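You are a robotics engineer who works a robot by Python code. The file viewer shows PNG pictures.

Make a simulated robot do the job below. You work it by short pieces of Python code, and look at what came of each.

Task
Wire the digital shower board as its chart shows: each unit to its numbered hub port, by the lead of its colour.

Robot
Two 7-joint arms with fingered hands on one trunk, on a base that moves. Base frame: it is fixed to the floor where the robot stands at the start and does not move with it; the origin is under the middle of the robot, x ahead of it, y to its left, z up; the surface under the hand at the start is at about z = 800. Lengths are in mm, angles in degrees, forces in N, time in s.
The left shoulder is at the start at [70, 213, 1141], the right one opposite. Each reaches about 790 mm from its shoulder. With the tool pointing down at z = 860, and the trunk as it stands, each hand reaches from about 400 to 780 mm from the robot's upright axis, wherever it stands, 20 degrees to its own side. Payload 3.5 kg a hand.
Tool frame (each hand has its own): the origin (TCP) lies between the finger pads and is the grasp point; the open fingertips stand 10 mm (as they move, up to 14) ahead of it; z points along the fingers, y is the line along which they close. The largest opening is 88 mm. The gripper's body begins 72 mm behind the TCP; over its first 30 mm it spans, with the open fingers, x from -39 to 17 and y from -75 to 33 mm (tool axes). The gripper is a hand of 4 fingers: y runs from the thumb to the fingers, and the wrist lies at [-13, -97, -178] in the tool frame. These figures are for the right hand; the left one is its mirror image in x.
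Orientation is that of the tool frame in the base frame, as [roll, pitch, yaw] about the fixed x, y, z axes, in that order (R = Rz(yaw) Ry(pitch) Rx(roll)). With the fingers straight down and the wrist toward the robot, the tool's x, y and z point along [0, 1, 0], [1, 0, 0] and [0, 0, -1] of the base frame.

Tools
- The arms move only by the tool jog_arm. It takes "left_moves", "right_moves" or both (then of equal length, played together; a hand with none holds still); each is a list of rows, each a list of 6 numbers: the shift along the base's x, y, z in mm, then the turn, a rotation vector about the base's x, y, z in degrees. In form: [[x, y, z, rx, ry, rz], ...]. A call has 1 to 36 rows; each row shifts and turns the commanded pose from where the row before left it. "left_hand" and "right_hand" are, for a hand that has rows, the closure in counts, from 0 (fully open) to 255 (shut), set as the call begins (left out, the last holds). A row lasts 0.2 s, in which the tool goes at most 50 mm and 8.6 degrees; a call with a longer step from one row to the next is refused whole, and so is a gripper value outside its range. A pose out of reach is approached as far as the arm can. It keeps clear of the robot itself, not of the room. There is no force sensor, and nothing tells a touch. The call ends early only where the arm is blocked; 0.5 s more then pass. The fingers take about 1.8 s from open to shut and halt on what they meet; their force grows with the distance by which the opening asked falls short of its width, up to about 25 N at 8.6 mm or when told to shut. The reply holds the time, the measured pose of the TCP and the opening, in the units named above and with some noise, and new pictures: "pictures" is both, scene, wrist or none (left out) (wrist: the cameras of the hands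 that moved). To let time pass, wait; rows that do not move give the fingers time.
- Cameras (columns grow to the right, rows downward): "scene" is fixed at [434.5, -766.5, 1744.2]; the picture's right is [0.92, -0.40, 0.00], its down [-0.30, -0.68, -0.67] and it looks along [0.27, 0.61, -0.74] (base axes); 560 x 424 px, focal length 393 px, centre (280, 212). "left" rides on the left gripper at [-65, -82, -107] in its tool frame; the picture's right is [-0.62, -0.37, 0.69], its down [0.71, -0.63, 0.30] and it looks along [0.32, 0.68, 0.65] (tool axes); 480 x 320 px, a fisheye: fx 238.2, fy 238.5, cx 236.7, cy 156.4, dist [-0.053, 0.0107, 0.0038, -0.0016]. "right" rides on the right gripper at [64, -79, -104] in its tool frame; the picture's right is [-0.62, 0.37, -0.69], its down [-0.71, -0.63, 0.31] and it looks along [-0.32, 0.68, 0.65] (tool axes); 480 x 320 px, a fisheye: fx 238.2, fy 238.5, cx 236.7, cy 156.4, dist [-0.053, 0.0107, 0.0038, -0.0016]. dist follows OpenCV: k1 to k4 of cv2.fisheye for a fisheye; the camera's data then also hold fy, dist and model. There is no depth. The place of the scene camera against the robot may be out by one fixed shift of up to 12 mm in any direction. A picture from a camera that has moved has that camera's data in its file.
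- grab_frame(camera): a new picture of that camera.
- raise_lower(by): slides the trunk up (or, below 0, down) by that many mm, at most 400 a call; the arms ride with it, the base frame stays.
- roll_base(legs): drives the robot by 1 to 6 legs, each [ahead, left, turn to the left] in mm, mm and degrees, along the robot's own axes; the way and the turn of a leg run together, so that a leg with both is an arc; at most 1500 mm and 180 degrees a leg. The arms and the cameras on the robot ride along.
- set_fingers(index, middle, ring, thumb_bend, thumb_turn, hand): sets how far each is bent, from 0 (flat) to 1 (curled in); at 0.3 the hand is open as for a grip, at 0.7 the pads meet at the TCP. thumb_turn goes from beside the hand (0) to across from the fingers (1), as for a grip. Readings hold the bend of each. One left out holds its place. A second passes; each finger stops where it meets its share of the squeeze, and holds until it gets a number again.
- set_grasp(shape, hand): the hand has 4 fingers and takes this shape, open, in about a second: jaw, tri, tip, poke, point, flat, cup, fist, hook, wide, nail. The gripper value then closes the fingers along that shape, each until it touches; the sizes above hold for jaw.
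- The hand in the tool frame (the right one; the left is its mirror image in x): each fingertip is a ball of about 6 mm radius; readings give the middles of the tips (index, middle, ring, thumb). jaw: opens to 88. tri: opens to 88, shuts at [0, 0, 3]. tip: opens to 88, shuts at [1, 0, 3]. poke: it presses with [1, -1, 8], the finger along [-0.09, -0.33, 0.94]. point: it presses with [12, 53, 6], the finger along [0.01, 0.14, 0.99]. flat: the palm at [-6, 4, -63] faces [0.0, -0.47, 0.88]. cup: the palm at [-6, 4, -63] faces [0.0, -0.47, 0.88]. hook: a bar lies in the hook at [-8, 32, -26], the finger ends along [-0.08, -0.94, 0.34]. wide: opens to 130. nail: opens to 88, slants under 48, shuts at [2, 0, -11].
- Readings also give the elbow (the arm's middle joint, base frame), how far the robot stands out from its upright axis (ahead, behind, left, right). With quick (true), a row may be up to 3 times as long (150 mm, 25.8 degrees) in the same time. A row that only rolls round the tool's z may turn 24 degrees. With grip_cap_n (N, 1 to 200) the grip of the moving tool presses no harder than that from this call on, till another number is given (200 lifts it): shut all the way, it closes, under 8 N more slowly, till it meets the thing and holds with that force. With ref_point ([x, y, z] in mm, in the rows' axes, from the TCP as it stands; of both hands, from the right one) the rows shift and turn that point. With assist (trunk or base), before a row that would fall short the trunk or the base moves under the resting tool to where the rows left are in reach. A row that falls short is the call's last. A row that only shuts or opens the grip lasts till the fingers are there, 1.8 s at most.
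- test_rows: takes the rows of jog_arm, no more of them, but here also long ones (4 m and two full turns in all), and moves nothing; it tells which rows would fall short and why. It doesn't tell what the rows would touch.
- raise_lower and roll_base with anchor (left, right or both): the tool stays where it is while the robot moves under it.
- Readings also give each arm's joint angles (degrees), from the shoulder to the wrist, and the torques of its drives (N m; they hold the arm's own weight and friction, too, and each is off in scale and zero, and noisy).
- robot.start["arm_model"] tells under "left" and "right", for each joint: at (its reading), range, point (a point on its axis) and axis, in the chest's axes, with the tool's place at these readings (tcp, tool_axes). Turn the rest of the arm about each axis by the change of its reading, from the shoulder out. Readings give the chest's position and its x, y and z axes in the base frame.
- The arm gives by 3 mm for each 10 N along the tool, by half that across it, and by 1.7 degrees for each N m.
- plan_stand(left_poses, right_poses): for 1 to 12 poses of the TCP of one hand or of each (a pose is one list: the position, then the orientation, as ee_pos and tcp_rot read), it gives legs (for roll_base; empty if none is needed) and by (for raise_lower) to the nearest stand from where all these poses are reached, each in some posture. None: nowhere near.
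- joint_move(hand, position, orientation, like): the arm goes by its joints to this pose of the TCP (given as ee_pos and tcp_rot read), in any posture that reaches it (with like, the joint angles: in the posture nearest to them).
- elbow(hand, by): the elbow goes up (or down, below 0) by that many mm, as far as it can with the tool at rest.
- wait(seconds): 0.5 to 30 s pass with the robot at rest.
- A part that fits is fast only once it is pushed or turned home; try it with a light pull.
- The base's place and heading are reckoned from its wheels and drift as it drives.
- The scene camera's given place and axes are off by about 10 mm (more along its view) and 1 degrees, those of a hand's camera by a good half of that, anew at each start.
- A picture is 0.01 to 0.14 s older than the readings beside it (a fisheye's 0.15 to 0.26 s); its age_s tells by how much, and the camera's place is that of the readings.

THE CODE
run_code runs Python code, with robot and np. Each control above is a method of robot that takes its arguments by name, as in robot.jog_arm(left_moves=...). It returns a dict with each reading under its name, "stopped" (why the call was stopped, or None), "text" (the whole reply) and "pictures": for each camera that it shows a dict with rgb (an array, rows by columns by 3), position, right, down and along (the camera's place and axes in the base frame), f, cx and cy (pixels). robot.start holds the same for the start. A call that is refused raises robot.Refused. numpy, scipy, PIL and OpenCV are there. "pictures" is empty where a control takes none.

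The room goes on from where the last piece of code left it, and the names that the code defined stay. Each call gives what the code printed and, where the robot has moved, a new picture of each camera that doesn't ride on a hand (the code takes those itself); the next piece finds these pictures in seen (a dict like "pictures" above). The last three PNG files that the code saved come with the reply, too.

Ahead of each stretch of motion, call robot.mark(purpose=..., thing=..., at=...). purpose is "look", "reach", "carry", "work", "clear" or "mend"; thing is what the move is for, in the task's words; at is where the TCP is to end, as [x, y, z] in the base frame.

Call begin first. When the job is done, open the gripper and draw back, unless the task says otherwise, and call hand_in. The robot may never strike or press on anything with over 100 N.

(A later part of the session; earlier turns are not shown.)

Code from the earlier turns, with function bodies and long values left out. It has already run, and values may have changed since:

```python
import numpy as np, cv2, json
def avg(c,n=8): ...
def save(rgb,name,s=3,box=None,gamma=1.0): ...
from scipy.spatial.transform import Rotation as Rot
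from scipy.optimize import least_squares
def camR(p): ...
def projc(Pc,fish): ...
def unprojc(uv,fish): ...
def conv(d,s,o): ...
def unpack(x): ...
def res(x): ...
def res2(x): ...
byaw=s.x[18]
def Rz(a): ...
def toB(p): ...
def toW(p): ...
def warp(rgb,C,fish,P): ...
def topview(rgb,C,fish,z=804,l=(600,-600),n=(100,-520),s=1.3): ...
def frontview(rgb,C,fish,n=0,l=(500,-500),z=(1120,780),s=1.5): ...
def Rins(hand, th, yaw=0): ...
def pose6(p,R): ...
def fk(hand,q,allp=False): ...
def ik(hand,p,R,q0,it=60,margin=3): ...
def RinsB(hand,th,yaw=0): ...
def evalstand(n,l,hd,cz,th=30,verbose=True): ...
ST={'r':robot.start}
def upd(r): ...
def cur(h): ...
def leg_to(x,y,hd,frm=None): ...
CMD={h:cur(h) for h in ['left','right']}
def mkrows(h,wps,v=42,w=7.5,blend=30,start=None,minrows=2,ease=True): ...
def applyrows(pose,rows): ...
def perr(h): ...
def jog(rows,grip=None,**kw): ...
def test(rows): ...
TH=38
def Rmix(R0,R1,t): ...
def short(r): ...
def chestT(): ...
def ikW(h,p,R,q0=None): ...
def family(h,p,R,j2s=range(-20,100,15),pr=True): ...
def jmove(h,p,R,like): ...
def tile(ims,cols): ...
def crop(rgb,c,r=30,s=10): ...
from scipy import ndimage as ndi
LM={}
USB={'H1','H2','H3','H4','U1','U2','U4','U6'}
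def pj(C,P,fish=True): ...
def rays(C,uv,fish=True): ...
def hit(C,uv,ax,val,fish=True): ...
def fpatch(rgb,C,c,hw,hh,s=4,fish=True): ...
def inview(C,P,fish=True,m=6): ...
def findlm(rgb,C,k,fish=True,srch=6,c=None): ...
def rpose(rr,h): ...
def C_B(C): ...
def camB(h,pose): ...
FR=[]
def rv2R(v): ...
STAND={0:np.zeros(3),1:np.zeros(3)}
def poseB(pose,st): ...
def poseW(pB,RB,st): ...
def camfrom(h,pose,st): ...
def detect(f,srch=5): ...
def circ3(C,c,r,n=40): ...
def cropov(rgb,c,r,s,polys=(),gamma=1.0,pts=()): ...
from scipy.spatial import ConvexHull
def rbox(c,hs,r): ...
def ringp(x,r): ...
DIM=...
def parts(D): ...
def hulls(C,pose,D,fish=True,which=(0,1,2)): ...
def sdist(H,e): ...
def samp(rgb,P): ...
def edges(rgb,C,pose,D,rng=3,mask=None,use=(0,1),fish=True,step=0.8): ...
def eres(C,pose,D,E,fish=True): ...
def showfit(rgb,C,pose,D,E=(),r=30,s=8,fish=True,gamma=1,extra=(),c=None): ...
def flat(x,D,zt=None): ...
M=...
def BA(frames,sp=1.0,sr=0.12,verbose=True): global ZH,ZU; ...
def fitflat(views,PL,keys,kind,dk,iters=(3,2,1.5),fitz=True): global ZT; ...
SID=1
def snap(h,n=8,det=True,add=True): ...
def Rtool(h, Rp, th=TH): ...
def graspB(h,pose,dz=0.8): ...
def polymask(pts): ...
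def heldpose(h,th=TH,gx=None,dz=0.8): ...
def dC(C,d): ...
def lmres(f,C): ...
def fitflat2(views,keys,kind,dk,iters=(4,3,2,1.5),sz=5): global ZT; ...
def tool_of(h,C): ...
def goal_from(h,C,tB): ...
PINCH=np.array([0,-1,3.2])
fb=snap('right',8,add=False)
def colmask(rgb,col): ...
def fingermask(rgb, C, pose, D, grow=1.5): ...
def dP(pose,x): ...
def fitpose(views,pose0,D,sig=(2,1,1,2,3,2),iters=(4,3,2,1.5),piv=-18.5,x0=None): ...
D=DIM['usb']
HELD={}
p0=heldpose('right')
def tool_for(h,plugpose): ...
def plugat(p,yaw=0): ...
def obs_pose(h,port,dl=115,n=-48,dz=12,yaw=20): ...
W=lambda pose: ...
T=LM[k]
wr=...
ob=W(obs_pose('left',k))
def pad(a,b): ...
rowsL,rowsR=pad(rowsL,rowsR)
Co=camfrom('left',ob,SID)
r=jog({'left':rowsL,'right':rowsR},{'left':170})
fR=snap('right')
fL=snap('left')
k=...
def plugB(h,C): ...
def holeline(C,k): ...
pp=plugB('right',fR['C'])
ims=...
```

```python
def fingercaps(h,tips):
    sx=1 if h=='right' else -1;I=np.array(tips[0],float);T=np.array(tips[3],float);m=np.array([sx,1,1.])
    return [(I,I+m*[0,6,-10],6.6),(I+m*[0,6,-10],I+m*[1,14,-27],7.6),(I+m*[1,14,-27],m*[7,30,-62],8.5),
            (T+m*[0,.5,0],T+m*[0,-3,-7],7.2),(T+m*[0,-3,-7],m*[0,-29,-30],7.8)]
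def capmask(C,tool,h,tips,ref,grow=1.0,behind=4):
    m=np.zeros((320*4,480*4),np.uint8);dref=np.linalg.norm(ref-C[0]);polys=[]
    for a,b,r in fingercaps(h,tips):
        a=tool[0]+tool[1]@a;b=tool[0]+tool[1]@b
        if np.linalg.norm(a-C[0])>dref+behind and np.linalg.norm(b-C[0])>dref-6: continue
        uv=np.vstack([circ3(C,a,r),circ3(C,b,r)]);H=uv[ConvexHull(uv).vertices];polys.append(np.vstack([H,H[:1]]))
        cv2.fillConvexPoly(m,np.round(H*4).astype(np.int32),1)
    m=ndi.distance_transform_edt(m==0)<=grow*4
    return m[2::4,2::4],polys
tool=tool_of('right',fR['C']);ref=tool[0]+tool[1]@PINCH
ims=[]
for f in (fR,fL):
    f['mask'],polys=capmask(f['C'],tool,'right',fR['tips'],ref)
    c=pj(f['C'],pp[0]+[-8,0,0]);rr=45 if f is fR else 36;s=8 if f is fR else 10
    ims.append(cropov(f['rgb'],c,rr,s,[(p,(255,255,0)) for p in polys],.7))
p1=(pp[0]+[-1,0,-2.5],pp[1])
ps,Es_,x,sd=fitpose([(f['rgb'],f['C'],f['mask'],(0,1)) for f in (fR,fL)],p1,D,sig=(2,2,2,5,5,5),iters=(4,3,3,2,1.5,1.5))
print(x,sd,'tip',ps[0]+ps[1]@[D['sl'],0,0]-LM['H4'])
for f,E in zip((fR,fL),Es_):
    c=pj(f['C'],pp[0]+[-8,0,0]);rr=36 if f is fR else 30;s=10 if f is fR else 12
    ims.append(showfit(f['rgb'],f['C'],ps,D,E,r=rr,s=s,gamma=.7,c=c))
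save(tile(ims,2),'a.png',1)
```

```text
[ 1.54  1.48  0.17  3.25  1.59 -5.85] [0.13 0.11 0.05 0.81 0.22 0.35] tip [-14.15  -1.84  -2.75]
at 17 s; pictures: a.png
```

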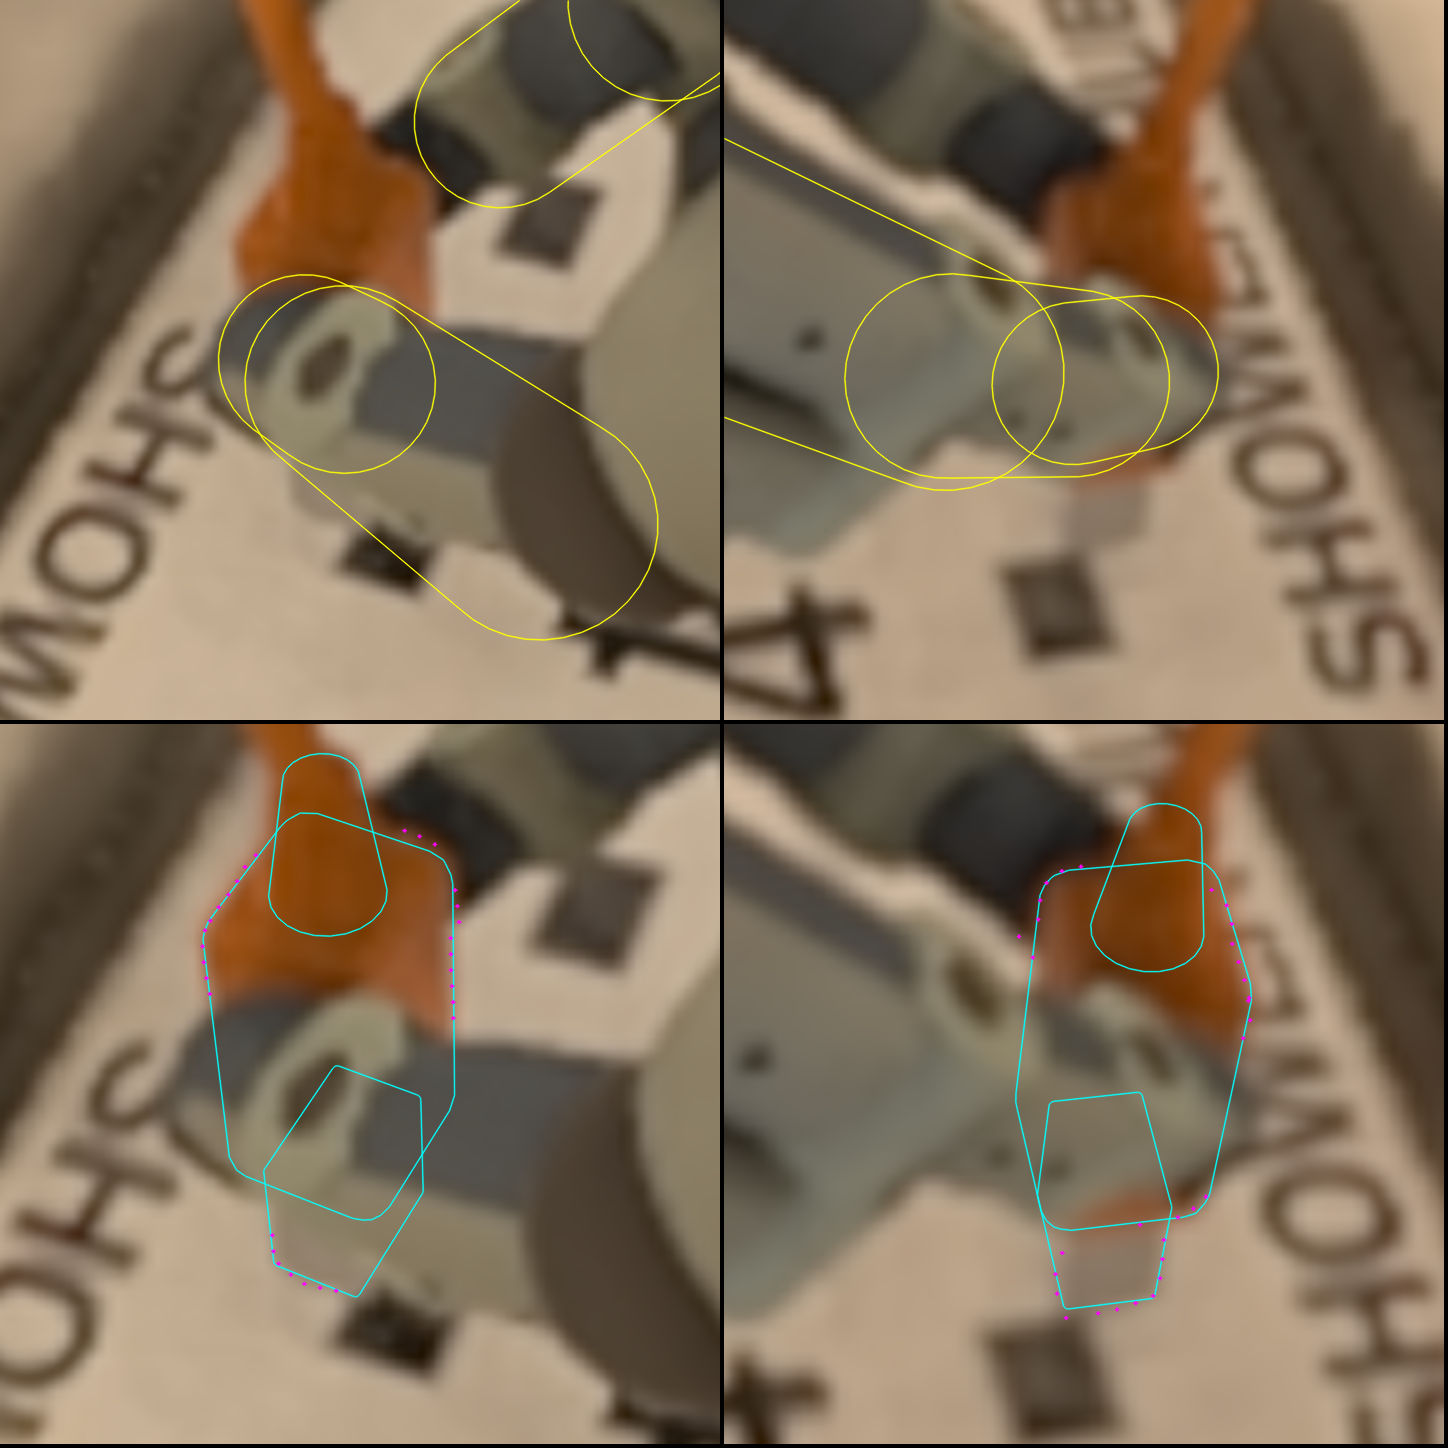

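```python
def fingercaps(h,tips):
    sx=1 if h=='right' else -1;I=np.array(tips[0],float);T=np.array(tips[3],float);m=np.array([sx,1,1.])
    return [(I+m*[0,0,.8],I+m*[0,5,-9],6.6),(I+m*[0,5,-9],I+m*[2,13,-26],7.4),(I+m*[2,13,-26],m*[7,30,-62],8.5),
            (T+m*[-.5,0,.8],T+m*[-.5,-2.5,-7],7.0),(T+m*[-.5,-2.5,-7],T*[.6,.5,0]+m*[0,-17,-30],7.6)]
HANDPOLY={'right':polymask([(242,232),(250,214),(262,203),(255,200),(258,190),(266,183),(262,178),(240,197),(232,190),(236,175),(262,152),(300,130),(320,124),(340,133),(410,182),(450,170),(480,175),(480,320),(352,320),(352,283),(325,235),(270,252),(252,247)]),
 'left':polymask([(0,188),(35,200),(95,155),(145,127),(165,132),(205,147),(245,178),(243,200),(222,215),(226,236),(238,262),(215,278),(195,272),(140,252),(130,290),(100,320),(0,320)])}
FD=dict(uw=6.65,uh=4.6,jack=2.5,barrel=3.5,pw=15.,ph=11.,pr=3.3)
BARREL={'H8','H9','U5','U8'}
def faceshape(name,FD=FD):
    k=name[:2];t=np.linspace(0,2*np.pi,32,endpoint=False)
    if name[2:]=='p':
        P=np.stack([0*t,np.sign(np.cos(t+.01))*(FD['pw']-FD['pr'])+FD['pr']*np.cos(t+.01),np.sign(np.sin(t+.01))*(FD['ph']-FD['pr'])+FD['pr']*np.sin(t+.01)],1)
    elif k in USB: P=np.array([[0,a*FD['uw'],b*FD['uh']] for a,b in[(-1,-1),(1,-1),(1,1),(-1,1)]])
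    else: r=FD['barrel' if k in BARREL else 'jack'];P=np.stack([0*t,r*np.cos(t),r*np.sin(t)],1)
    return LM[k]+P
def facehull(C,name,FD=FD):
    uv=pj(C,faceshape(name,FD));return uv[ConvexHull(uv).vertices]
def faceedges(rgb,C,names,mask,rng=1.5):
    out=[]
    for nm in names:
        if not inview(C,LM[nm[:2]],m=-10): continue
        if np.linalg.norm(LM[nm[:2]]-C[0])>420: continue
        H=facehull(C,nm);Hc=np.vstack([H,H[:1]]);S=np.r_[0,np.cumsum(np.linalg.norm(np.diff(Hc,axis=0),axis=1))]
        if S[-1]<22: continue
        ss=np.arange(0,S[-1],1.0);f=lambda s:np.stack([np.interp(s%S[-1],S,Hc[:,j]) for j in(0,1)],1)
        P=f(ss);T=f(ss+1)-f(ss-1);ln=np.linalg.norm(T,axis=1);T/=ln[:,None];N=np.stack([T[:,1],-T[:,0]],1)
        k=(ln>1.9)&(P[:,0]>4)&(P[:,0]<476)&(P[:,1]>4)&(P[:,1]<316)&(np.hypot(P[:,0]-237,P[:,1]-157)<240)
        if mask is not None: k&=(ndi.map_coordinates(mask.astype(float),[P[:,1]-.5,P[:,0]-.5],order=1,mode='nearest')<0.3)
        P,N=P[k],N[k]
        if len(P)<3: continue
        if nm[2:]=='p': N=-N
        t=np.arange(-rng-1.25,rng+1.26,.25);pr=samp(rgb,P[:,None]+t[None,:,None]*N[:,None]);g=pr.mean(-1)
        hi=pr[:,-3:].mean(1);lo=pr[:,:3].mean(1);sat=lambda c:(c.max(1)-c.min(1))/(c.max(1)+1)
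        ok=(hi.mean(1)>95)&(sat(hi)<0.45)&(sat(hi)>0.08)&(hi[:,0]>hi[:,1]+6)&(lo.mean(1)<0.62*hi.mean(1))&(lo.max(1)-lo.min(1)<45)
        m=np.maximum(g[:,6:]-g[:,:-6],0);t=t[3:-3];j=m.argmax(1);ii=np.arange(len(P));ok&=(np.abs(t[j])<rng)
        w=np.maximum(m-0.6*m[ii,j][:,None],0);tt=(w*t).sum(1)/(w.sum(1)+1e-9)
        if ok.sum()>=3: out.append((nm,(P+tt[:,None]*N)[ok]))
    return out
def fres(C,FE,FD=FD): return np.concatenate([sdist(facehull(C,nm,FD),e) for nm,e in FE]+[np.zeros(0)])
ALLF=[a+str(i)+b for a,b in(('H',''),('U',''),('U','p')) for i in range(1,10)]
# calibrate the outline sizes on the near frames so far
fs=[FR[4],FR[5],fR,fL,fb];FEs=[faceedges(f['rgb'],f['C'],ALLF,HANDPOLY[f['h']]) for f in fs]
kk=list(FD)
s=least_squares(lambda x:np.concatenate([fres(dC(f['C'],x[7+6*i:13+6*i]),FE,dict(zip(kk,x[:7])))/.3 for i,(f,FE) in enumerate(zip(fs,FEs))]+[lmres(f,dC(f['C'],x[7+6*i:13+6*i])) for i,f in enumerate(fs)]+[x[7:]/np.tile([1,1,1,.12,.12,.12],5),(x[:7]-list(FD.values()))/.5]),np.r_[list(FD.values()),np.zeros(30)],loss='cauchy',f_scale=1.5,max_nfev=20)
print(dict(zip(kk,s.x[:7].round(2))),s.x[7:].reshape(-1,6),sep='\n');FD.update(zip(kk,s.x[:7]))
print([[(n,len(e)) for n,e in FE] for FE in FEs])
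def showface(f,C,FE,s=3):
    im=np.ascontiguousarray(cv2.resize(np.clip(f['rgb'],0,255).astype(np.uint8),None,fx=s,fy=s,interpolation=cv2.INTER_CUBIC))
    for nm,e in FE:
        for p in e: cv2.circle(im,(int(p[0]*s),int(p[1]*s)),1,(255,0,255),-1)
    for k,p in f['obs'].items(): cv2.circle(im,(int(p[0]*s),int(p[1]*s)),2,(0,255,0),-1)
    return im
save(showface(fR,fR['C'],FEs[2]),'a.png',1);save(showface(fL,fL['C'],FEs[3]),'b.png',1)
```

```text
{'uw': np.float64(6.58), 'uh': np.float64(4.63), 'jack': np.float64(2.22), 'barrel': np.float64(3.22), 'pw': np.float64(14.71), 'ph': np.float64(10.77), 'pr': np.float64(3.7)}
[[-0.09  0.02 -0.31 -0.   -0.08 -0.01]
 [ 1.37 -0.22 -0.01 -0.05  0.04 -0.09]
 [ 1.3   0.42 -0.69 -0.19 -0.13 -0.03]
 [-0.23 -0.08 -0.99 -0.1  -0.18  0.  ]
 [ 1.16 -0.47 -0.82  0.    0.07 -0.01]]
[[('U6', 48), ('U6p', 118), ('U9p', 35)], [('H7', 25), ('H8', 11), ('U6', 31), ('U6p', 63), ('U9p', 6)], [('H1', 4), ('H3', 29), ('H4', 23), ('U3p', 26), ('U5p', 11)], [('H3', 36), ('H4', 30), ('U3p', 27), ('U5p', 63)], [('H6', 5), ('H7', 15), ('U6p', 8)]]
at 17 s; pictures: a.png, b.png
```

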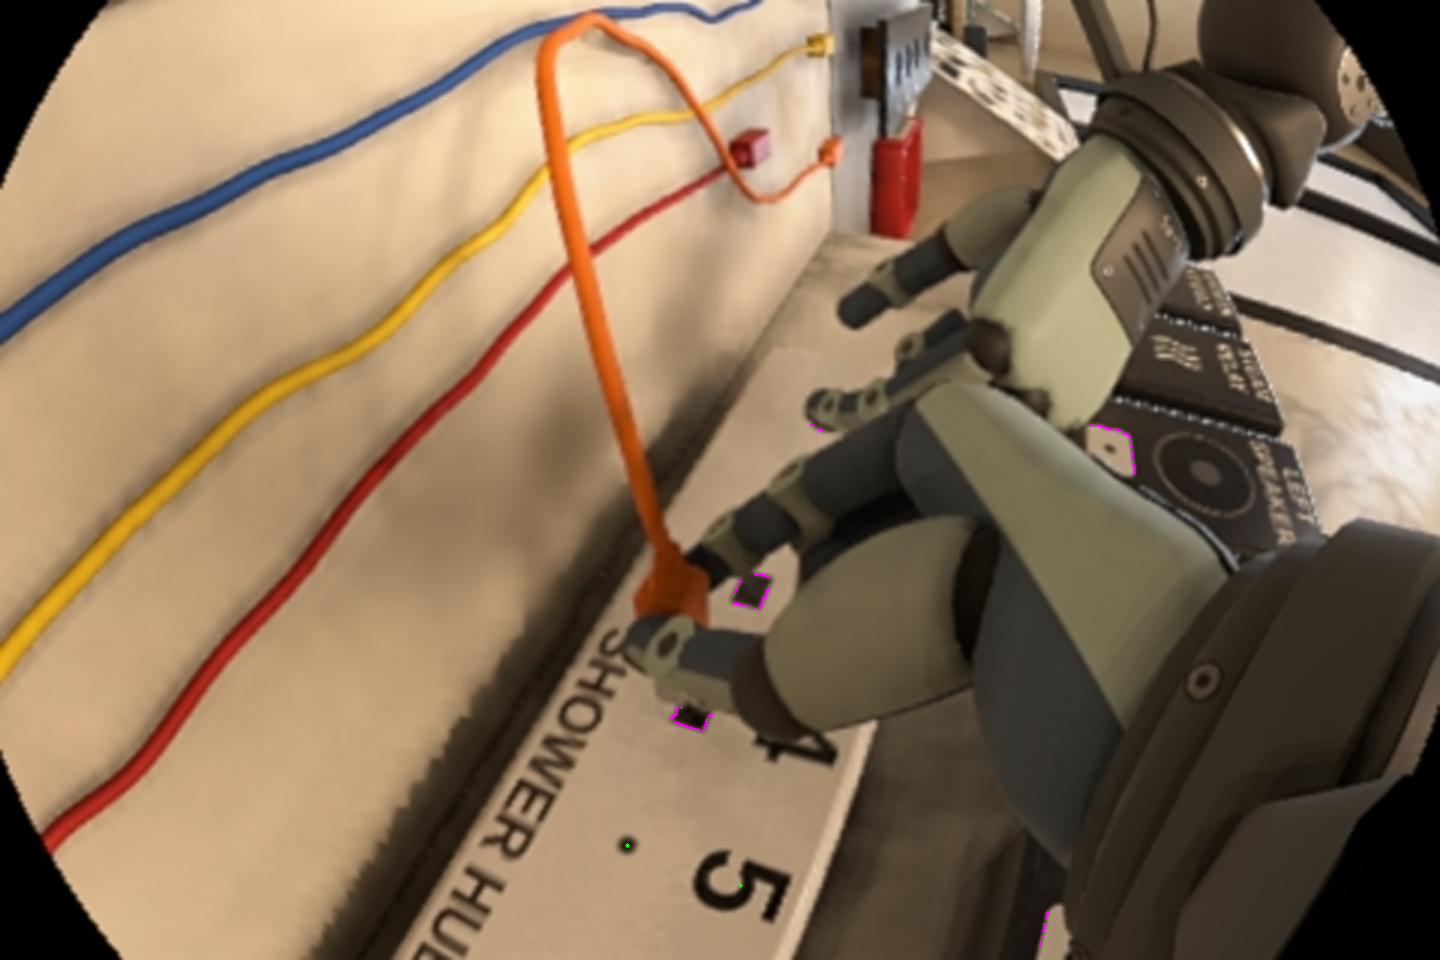

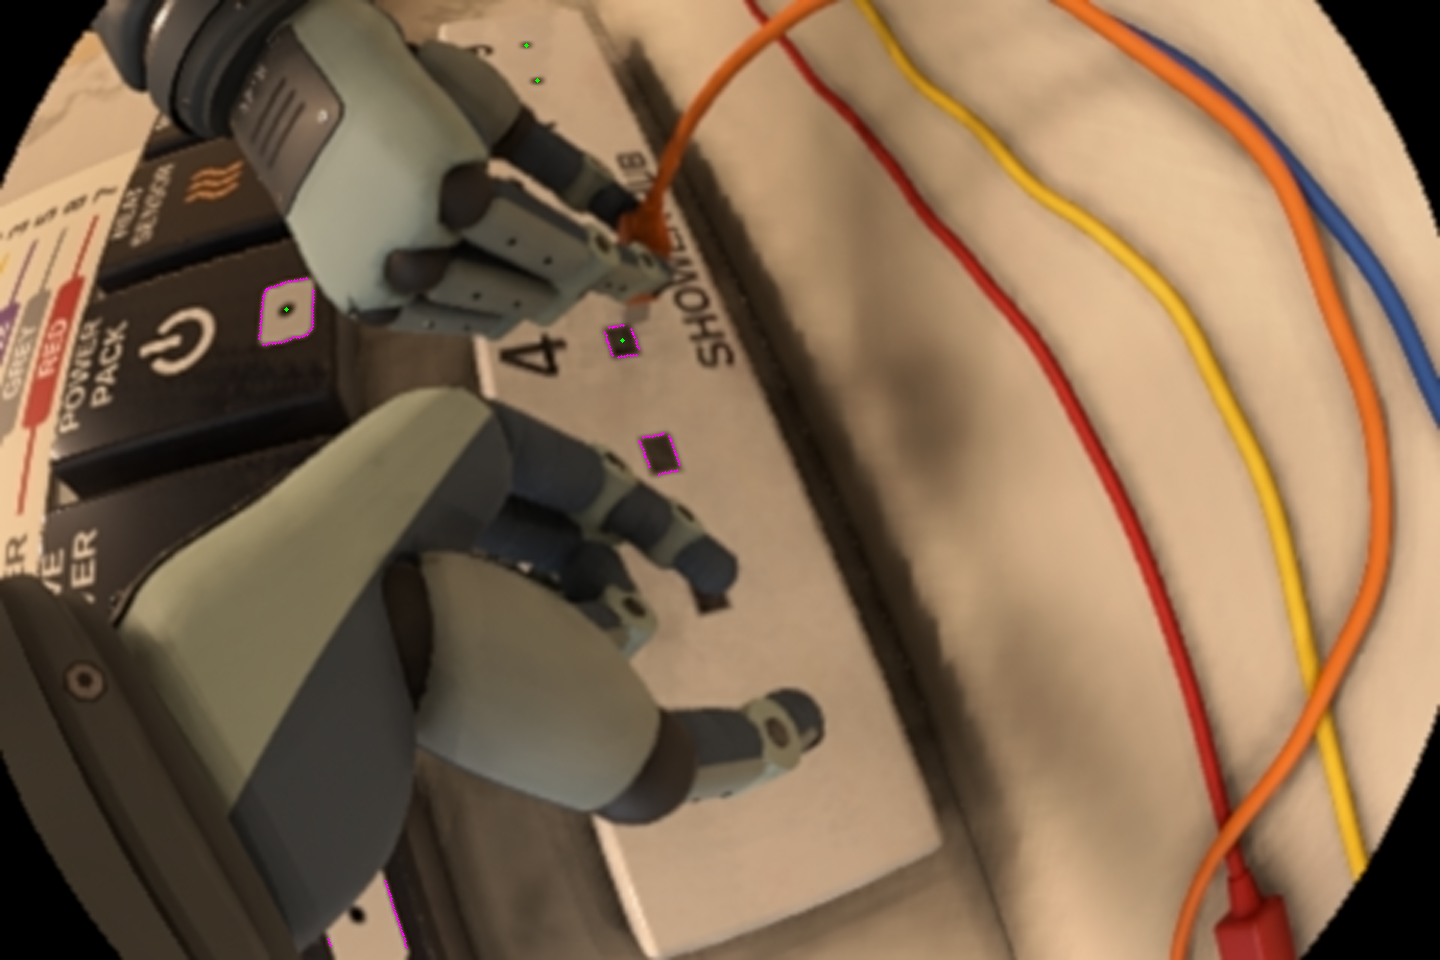

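```python
def locate(f,extra_mask=None,sp=1.2,sr=0.15):
    m=HANDPOLY[f['h']] if extra_mask is None else HANDPOLY[f['h']]|extra_mask
    C0_=camfrom(f['h'],f['pose'],f['st']);d=np.zeros(6)
    # turn about the tool point, where the readings are good
    pv=poseB(f['pose'],f['st'])[0]
    def mk(d):
        R=rv2R(d[3:]);return pv+R@(C0_[0]-pv)+d[:3],R@C0_[1]
    for rng in (3,1.8,1.2):
        FE=faceedges(f['rgb'],mk(d),ALLF,m,rng)
        if rng==3 and len(f['obs'])>=2: FE=[]
        s=least_squares(lambda d:np.concatenate([fres(mk(d),FE)/.5,lmres(f,mk(d)),d/[sp,sp,sp,sr,sr,sr]]),d,loss='cauchy',f_scale=2 if rng<3 else 5,max_nfev=25);d=s.x
    f['C']=mk(d);f['FE']=FE;f['d']=d;return f
OTH={'left':'right','right':'left'}
def eul(R): return np.degrees(Rot.from_matrix(R).as_rotvec())
def analyse(h,port,kind,fo,fb_,init=None,iters=(4,3,3,2,1.5,1.5),sig=(2,2,2,5,5,5),name='a.png',use=(0,1),usefb=True):
    D=DIM[kind];tool=poseB(fo['pose'],fo['st']);ref=tool[0]+tool[1]@PINCH
    for f in (fo,fb_):
        locate(f,capmask(f['C'],tool,h,fo['tips'],ref,behind=99)[0])
    tool=tool_of(h,fo['C']);ref=tool[0]+tool[1]@PINCH
    for f in (fo,fb_):
        f['mask'],f['polys']=capmask(f['C'],tool,h,fo['tips'],ref,grow=0.7)
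    pp=plugB(h,fo['C']) if init is None else init
    vs=[(f['rgb'],f['C'],f['mask'],use) for f in ((fo,fb_) if usefb else (fo,))]
    ps,Es,x,sd=fitpose(vs,pp,D,sig=sig,iters=iters)
    HELD[h]=(tool[1].T@(ps[0]-tool[0]),tool[1].T@ps[1])
    tip=ps[0]+ps[1]@[D['sl'],0,0]-LM[port]
    rms=[np.sqrt(np.mean(np.minimum(eres(v[1],ps,D,E)**2,1))) for v,E in zip(vs,Es)]
    print('cams',fo['d'],list(fo['obs']),[(n,len(e)) for n,e in fo['FE']]);print('    ',fb_['d'],list(fb_['obs']),[(n,len(e)) for n,e in fb_['FE']])
    print('change',x,'rms',np.round(rms,2),'| TIP',tip,'front',ps[0]-LM[port],'rot',eul(ps[1]))
    ims=[]
    for i,f in enumerate((fo,fb_)):
        c=pj(f['C'],ps[0]+ps[1]@[-8,0,0]);rr=36 if f is fo else 30;s=10 if f is fo else 12
        Hh=facehull(f['C'],port)
        ims+=[cropov(f['rgb'],c,rr,s,gamma=.7),showfit(f['rgb'],f['C'],ps,D,Es[i] if i<len(Es) else (),r=rr,s=s,gamma=.7,c=c,extra=[(np.vstack([Hh,Hh[:1]]),(0,255,0))])]
    if name: save(tile(ims,2),name,0.8)
    M[h]=dict(ps=ps,fo=fo,fb=fb_,tip=tip,port=port,kind=kind,cmd=CMD[h]);return ps
M={}
def measure(h,port,kind,n=10,**kw):
    fo=snap(h,n);fb_=snap(OTH[h],n);return analyse(h,port,kind,fo,fb_,**kw)
def aim(h,gap,frac=1.0,rot=True,off=(0,0)):
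    """commanded pose that puts the tip gap mm before the socket, square to it"""
    m=M[h];ps=m['ps'];D=DIM[m['kind']];rv=-eul(ps[1])*frac*(1 if rot else 0)
    if m['kind']!='usb': rv[0]=0
    dR=rv2R(rv);tip=ps[0]+ps[1]@[D['sl'],0,0];p,R=tool_of(h,m['fo']['C'])
    tB=(LM[m['port']]+[-gap,off[0],off[1]]+dR@(p-tip),dR@R)
    A=Rz(byaw-STAND[SID][2]);return m['cmd'][0]+A@(tB[0]-p),A@dR@A.T@m['cmd'][1]
DIM['usb'].update(L=28,W=14.9,T=13.3,r=2.2,sl=11.8,sw=12,st=7.7)
ps=analyse('right','H4','usb',fR,fL,init=ps)
```

```text
cams [ 1.59 -0.38 -0.97 -0.19 -0.15 -0.03] ['H5', 'D5'] [('H1', 4), ('H3', 21), ('H4', 21), ('U3p', 32), ('U5p', 16)]
     [-0.3   0.07  0.   -0.06 -0.25 -0.04] ['H4', 'U5', 'H8', 'H9'] [('H3', 34), ('H4', 30), ('U3p', 27), ('U5p', 65)]
change [ 0.61 -0.4  -0.14 -2.96 -0.25  0.2 ] rms [0.29 0.37] | TIP [-13.33  -2.22  -2.81] front [-25.07  -1.08  -2.48] rot [ 0.27  1.58 -5.55]
at 17 s; pictures: a.png
```

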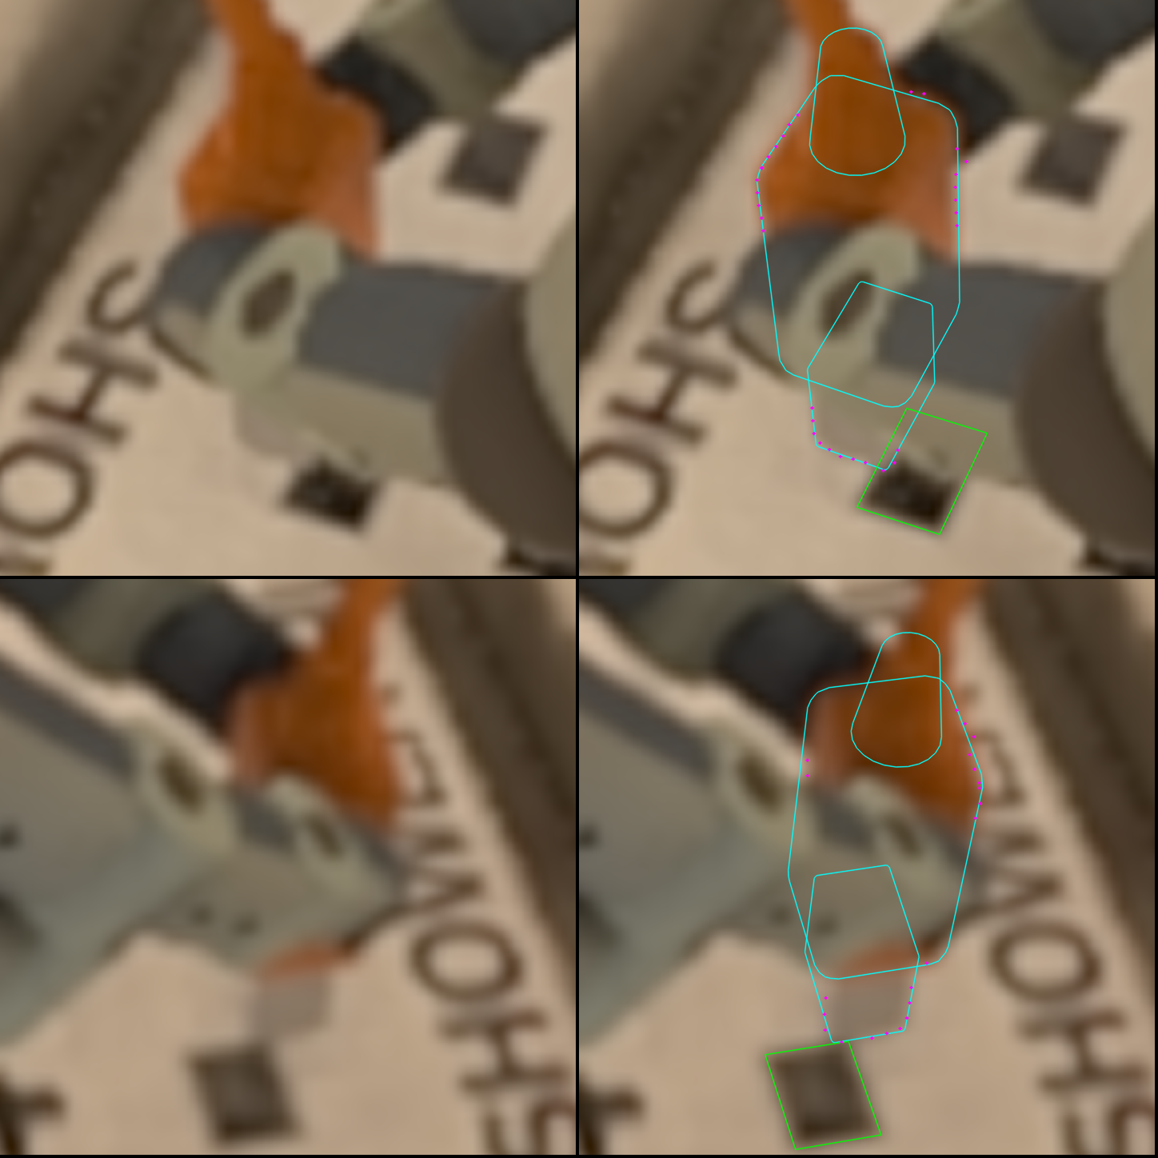

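```python
def go(h,g,v=10,grip=None,**kw):
    return jog({h:mkrows(h,[g],v=v,w=4,**kw)},grip)
g=aim('right',4);print(g[0]-CMD['right'][0])
robot.mark(purpose='work',thing='orange lead into hub port 4',at=[float(v) for v in g[0]])
r=go('right',g,v=6);print(r['right_fingertips'])
ps=measure('right','H4','usb',iters=(3,2,1.5,1.5),sig=(1,1,1,2,2,2))
```

```text
[8.89 1.14 1.93]
t 18.0 right err [-1.33  0.82 -1.04 -0.02  0.17  0.3 ] open 7.8 q [114.8, 18.6, 24.3, 94.2, -16.9, 0.6, -118.4] chest z 1141.8
[[1.7, 9.7, 4.7], [-6.7, -1.8, -50.4], [-21.1, -3.1, -55.6], [3.4, -12.1, 2.2]]
cams [-8.42 -3.76  3.44  0.02 -0.02  0.03] ['H4', 'H5', 'D5'] [('H3', 4), ('H4', 9)]
     [-0.36  0.09 -0.12 -0.07 -0.18  0.03] ['H4', 'U5', 'H7', 'H8', 'H9', 'D9'] [('H3', 33), ('H4', 17), ('U3p', 28), ('U5p', 65)]
change [ 0.47 -0.16  0.17 -2.05 -4.09 -5.66] rms [0.36 0.74] | TIP [-14.29  -6.04   4.82] front [-26.01  -4.94   4.  ] rot [-1.82 -3.86 -5.39]
at 18 s; pictures: scene, a.png
```

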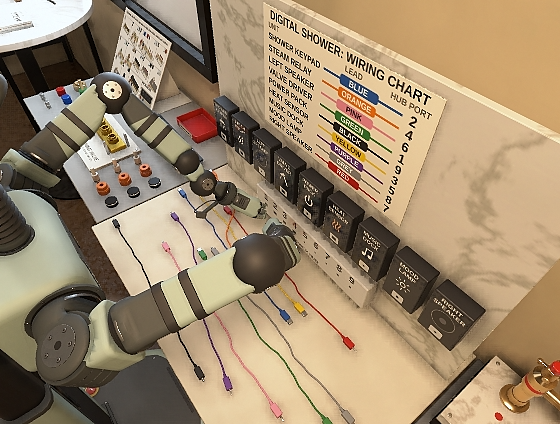

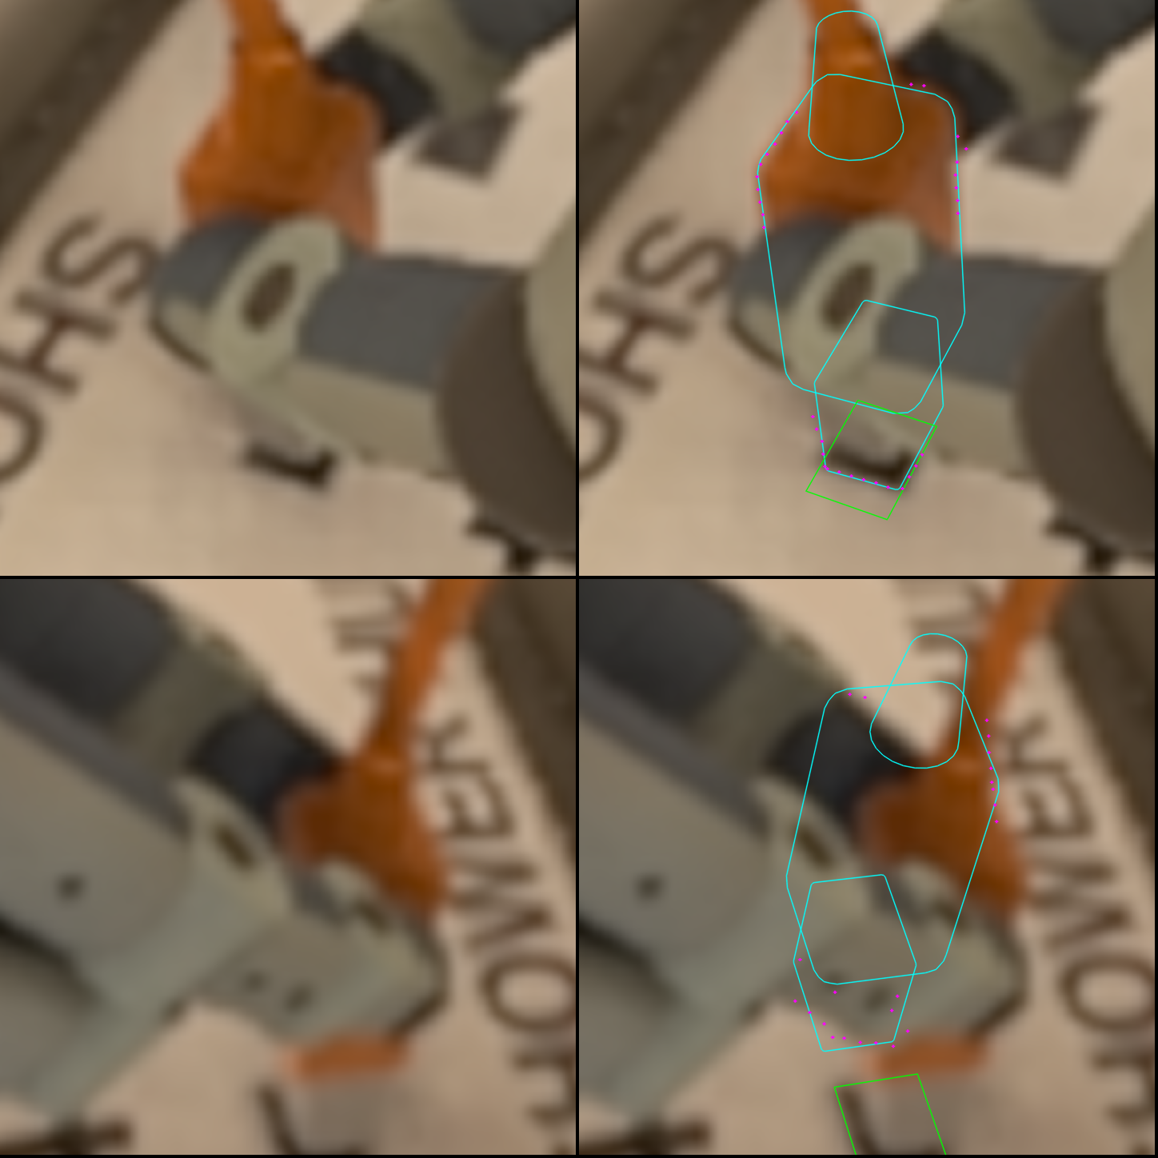

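```python
PLUGGED=set()
def detect(f,srch=5,skip=()):
    f['obs']={}
    for k in LM:
        if k in skip or k in PLUGGED: continue
        uv=pj(f['C'],LM[k])
        if not inview(f['C'],LM[k]) or HANDPOLY[f['h']][int(uv[1]),int(uv[0])]: continue
        o=findlm(f['rgb'],f['C'],k,srch=srch)
        if not(o and o['ok']): continue
        if k[0]!='D':
            a0=124 if k in USB else (37 if k in BARREL else 19)
            if o['area']<0.88*a0 or (o['ring']>0.2): continue
        elif o['ring']>0.22: continue
        f['obs'][k]=o['uv']
def snap(h,n=8,det=True,add=True,skip=()):
    p=avg(h,n);rr=ST['r'];pose=rpose(rr,h)
    f=dict(h=h,st=SID,rgb=p['rgb'].astype(np.float32),pose=pose,given=(p['position'],camR(p)),C=camfrom(h,pose,SID),obs={},q=rr[h+'_joint angles'],tips=np.array(rr[h+'_fingertips']),cmd=CMD[h],t=rr['t'])
    if det:
        detect(f,5,skip)
        if add: FR.append(f)
    return f
def measure(h,port,kind,n=10,near=True,**kw):
    sk=(port,) if near else ()
    fo=snap(h,n,skip=(port,));fb_=snap(OTH[h],n,skip=sk);return analyse(h,port,kind,fo,fb_,**kw)
fo,fb_=M['right']['fo'],M['right']['fb']
analyse('right','H4','usb',fR,fL,init=(LM['H4']+[-25.07,-1.08,-2.48],rv2R([.27,1.58,-5.55])),iters=(1.5,),name=None)
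for f in (fo,fb_):
    f['C']=camfrom(f['h'],f['pose'],f['st']);detect(f,5,('H4',))
ps=analyse('right','H4','usb',fo,fb_,iters=(1.5,1.2,1.2),sig=(.7,.7,.7,1.5,1.5,1.5))
```

```text
cams [ 1.59 -0.38 -0.97 -0.19 -0.15 -0.03] ['H5', 'D5'] [('H1', 4), ('H3', 21), ('H4', 21), ('U3p', 32), ('U5p', 16)]
     [-0.3   0.07  0.   -0.06 -0.25 -0.04] ['H4', 'U5', 'H8', 'H9'] [('H3', 34), ('H4', 30), ('U3p', 27), ('U5p', 65)]
change [ 0.04  0.03 -0.01  0.2   0.02 -0.02] rms [0.3  0.36] | TIP [-13.28  -2.2   -2.82] front [-25.02  -1.06  -2.49] rot [ 0.48  1.59 -5.57]
cams [ 2.17 -0.93  0.17 -0.18 -0.22 -0.16] ['H5', 'D5'] [('H1', 5), ('H3', 16), ('H4', 18), ('U3p', 11), ('U5p', 15)]
     [-0.24  0.04 -0.1  -0.07 -0.19  0.02] ['U5', 'H7', 'H8', 'H9', 'D9'] [('H3', 33), ('H4', 16), ('U3p', 28), ('U5p', 65)]
change [ 0.26  0.07 -0.04 -0.35 -0.23  0.26] rms [0.3  0.28] | TIP [-3.65  0.02 -0.64] front [-15.45  -0.05  -0.68] rot [-0.12 -0.19  0.32]
at 18 s; pictures: a.png
```

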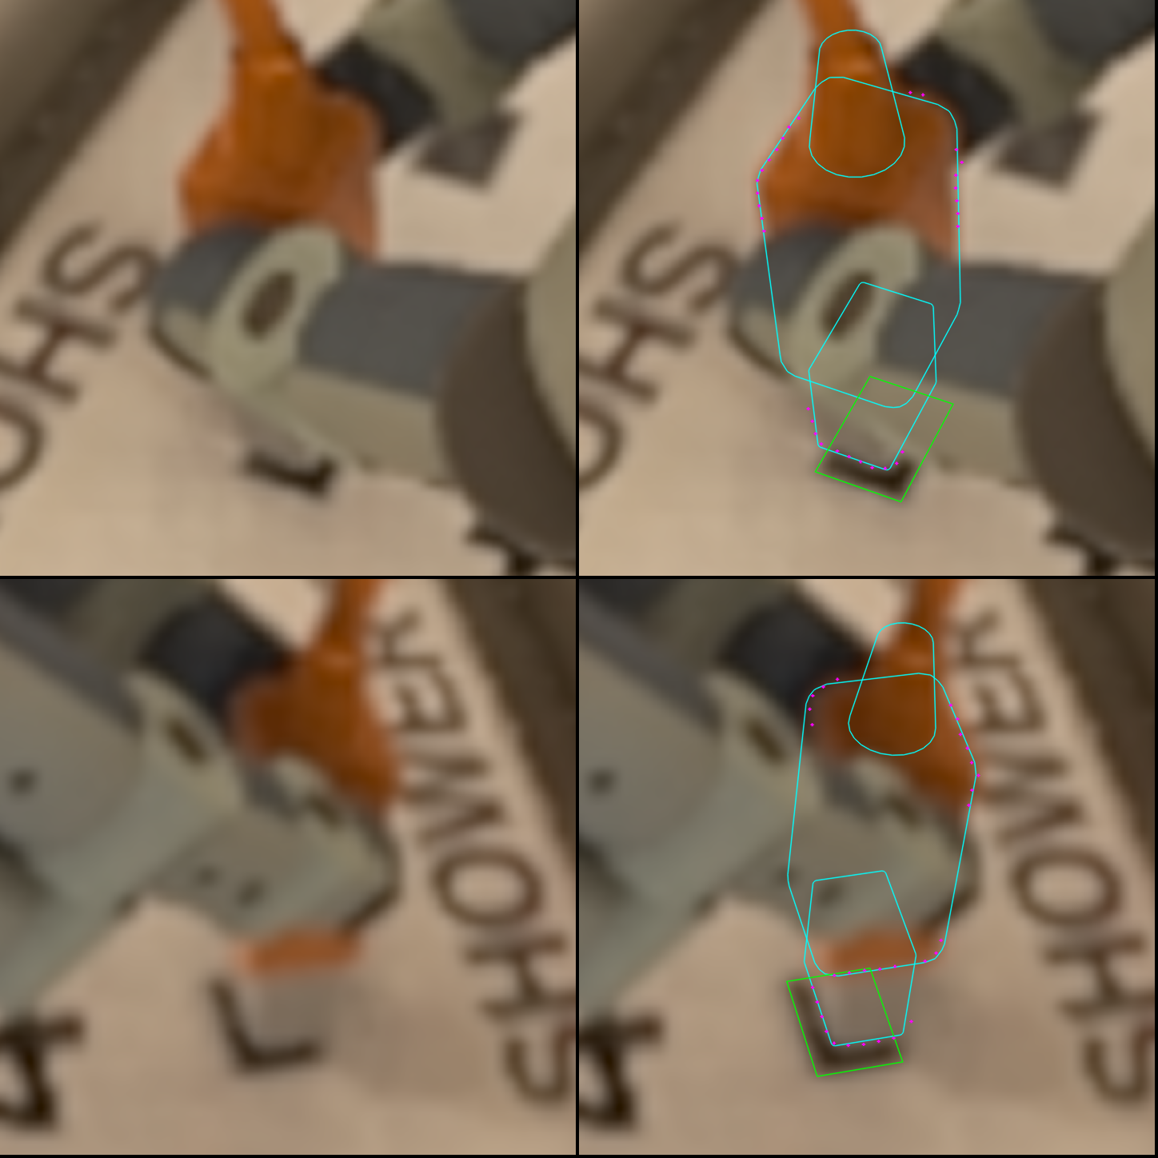

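```python
g1=aim('right',2,rot=False);g2=aim('right',-4,rot=False)
r=jog({'right':mkrows('right',[g1],v=2,minrows=1,ease=False)+mkrows('right',[g2],v=2.1,start=g1,ease=False)});print(r['right_fingertips'],r['right_joint torques'])
ps=measure('right','H4','usb',iters=(3,2,1.5,1.2),sig=(2,1,1,1.5,1.5,1.5),use=(0,))
```

```text
t 19.4 right err [ 0.1   0.09 -0.88  0.05 -0.02 -0.  ] open 8.9 q [114.1, 18.2, 24.5, 92.0, -16.9, -0.7, -117.7] chest z 1141.8
[[6.3, 9.7, 4.6], [-6.7, -1.8, -50.4], [-21.1, -3.1, -55.6], [3.4, -12.1, 2.2]] [14.65, -0.33, 4.14, -3.16, -1.07, 0.6, -0.04]
cams [ 1.07 -0.63 -0.07 -0.13 -0.18 -0.04] ['H5', 'D5'] [('H1', 14), ('H3', 9), ('U3p', 26), ('U5p', 6)]
     [-0.71  0.75 -0.3  -0.06 -0.19  0.02] ['U5', 'H7', 'H8', 'H9', 'D9'] [('H2', 3), ('H3', 33), ('H4', 5), ('U3p', 28), ('U5p', 59)]
change [-1.64 -0.77 -0.17 -4.13  0.98  0.24] rms [0.25 0.32] | TIP [ 2.5  -1.49 -0.69] front [-9.3  -1.56 -0.56] rot [-4.17  0.62  0.37]
at 20 s; pictures: scene, a.png
```

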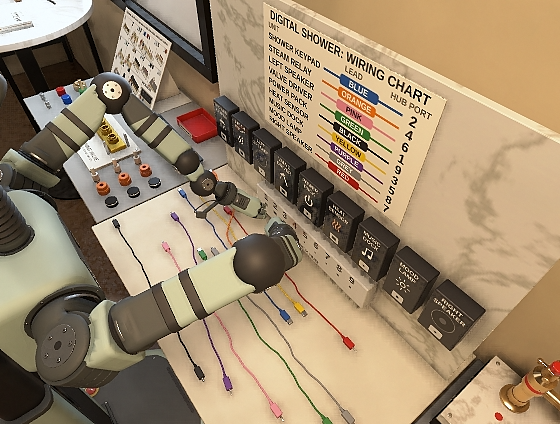

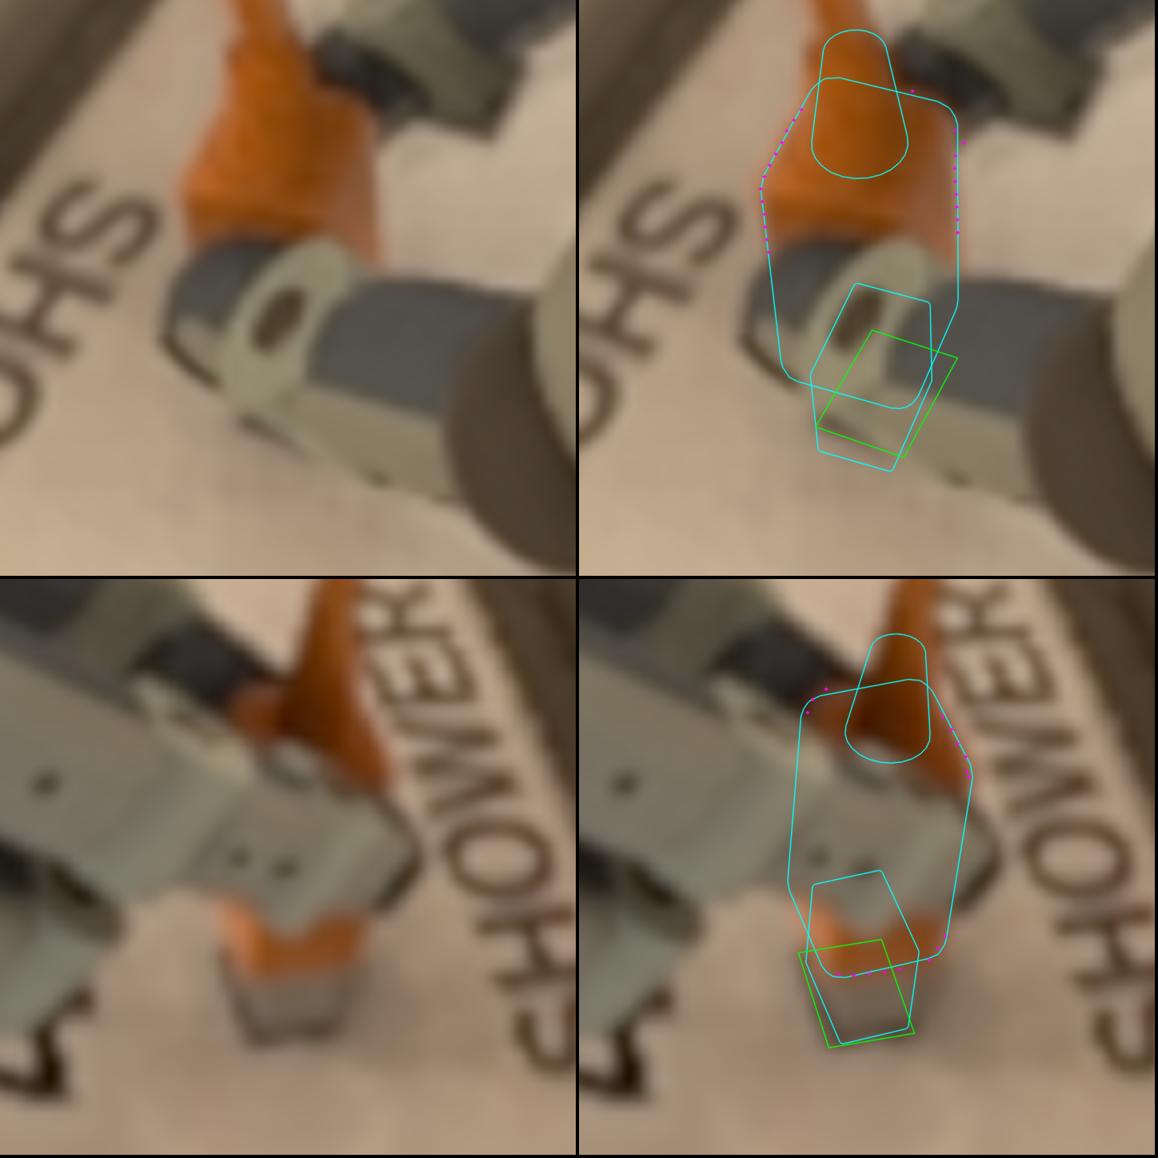

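```python
def dirW(v): return Rz(byaw-STAND[SID][2])@np.array(v,float)
def rel(h,v,n=None,vmax=2.1,rv=(0,0,0)):
    n=n or max(1,int(np.ceil(np.linalg.norm(v)/vmax)))
    return [[float(x) for x in np.r_[dirW(v)/n,dirW(rv)/n]] for i in range(n)]
r=jog({'right':rel('right',[0,0,0])+rel('right',[3,0,0])},{'right':255},grip_cap_n=14);print(r['right_fingertips'],r['right_joint torques'])
ps=measure('right','H4','usb',iters=(3,2,1.5,1.2),sig=(2,1,1,1.5,1.5,1.5),use=(0,))
```

```text
t 20.8 right err [-2.43 -0.56 -0.58 -0.02  0.17  0.1 ] open 8.0 q [113.9, 18.0, 24.6, 91.4, -16.8, -1.2, -117.4] chest z 1141.3
[[1.5, 9.7, 4.3], [-6.7, -1.8, -50.4], [-21.1, -3.1, -55.6], [0.5, -12.2, 1.8]] [16.7, -0.63, 4.44, -4.18, -1.23, 1.1, -0.05]
cams [ 1.94 -0.29 -0.46 -0.15 -0.17 -0.1 ] ['H5', 'D5'] [('H1', 15), ('U3p', 29)]
     [-0.4   0.72 -0.39 -0.06 -0.22  0.01] ['U5', 'H7', 'H8', 'H9', 'D9'] [('H2', 4), ('H3', 33), ('U3p', 29), ('U5p', 60)]
change [1.3  0.48 1.12 1.15 2.91 0.98] rms [0.31 0.26] | TIP [ 4.97 -0.22 -1.4 ] front [-6.8  -0.47 -0.61] rot [-3.07  3.78  1.28]
at 21 s; pictures: scene, a.png
```

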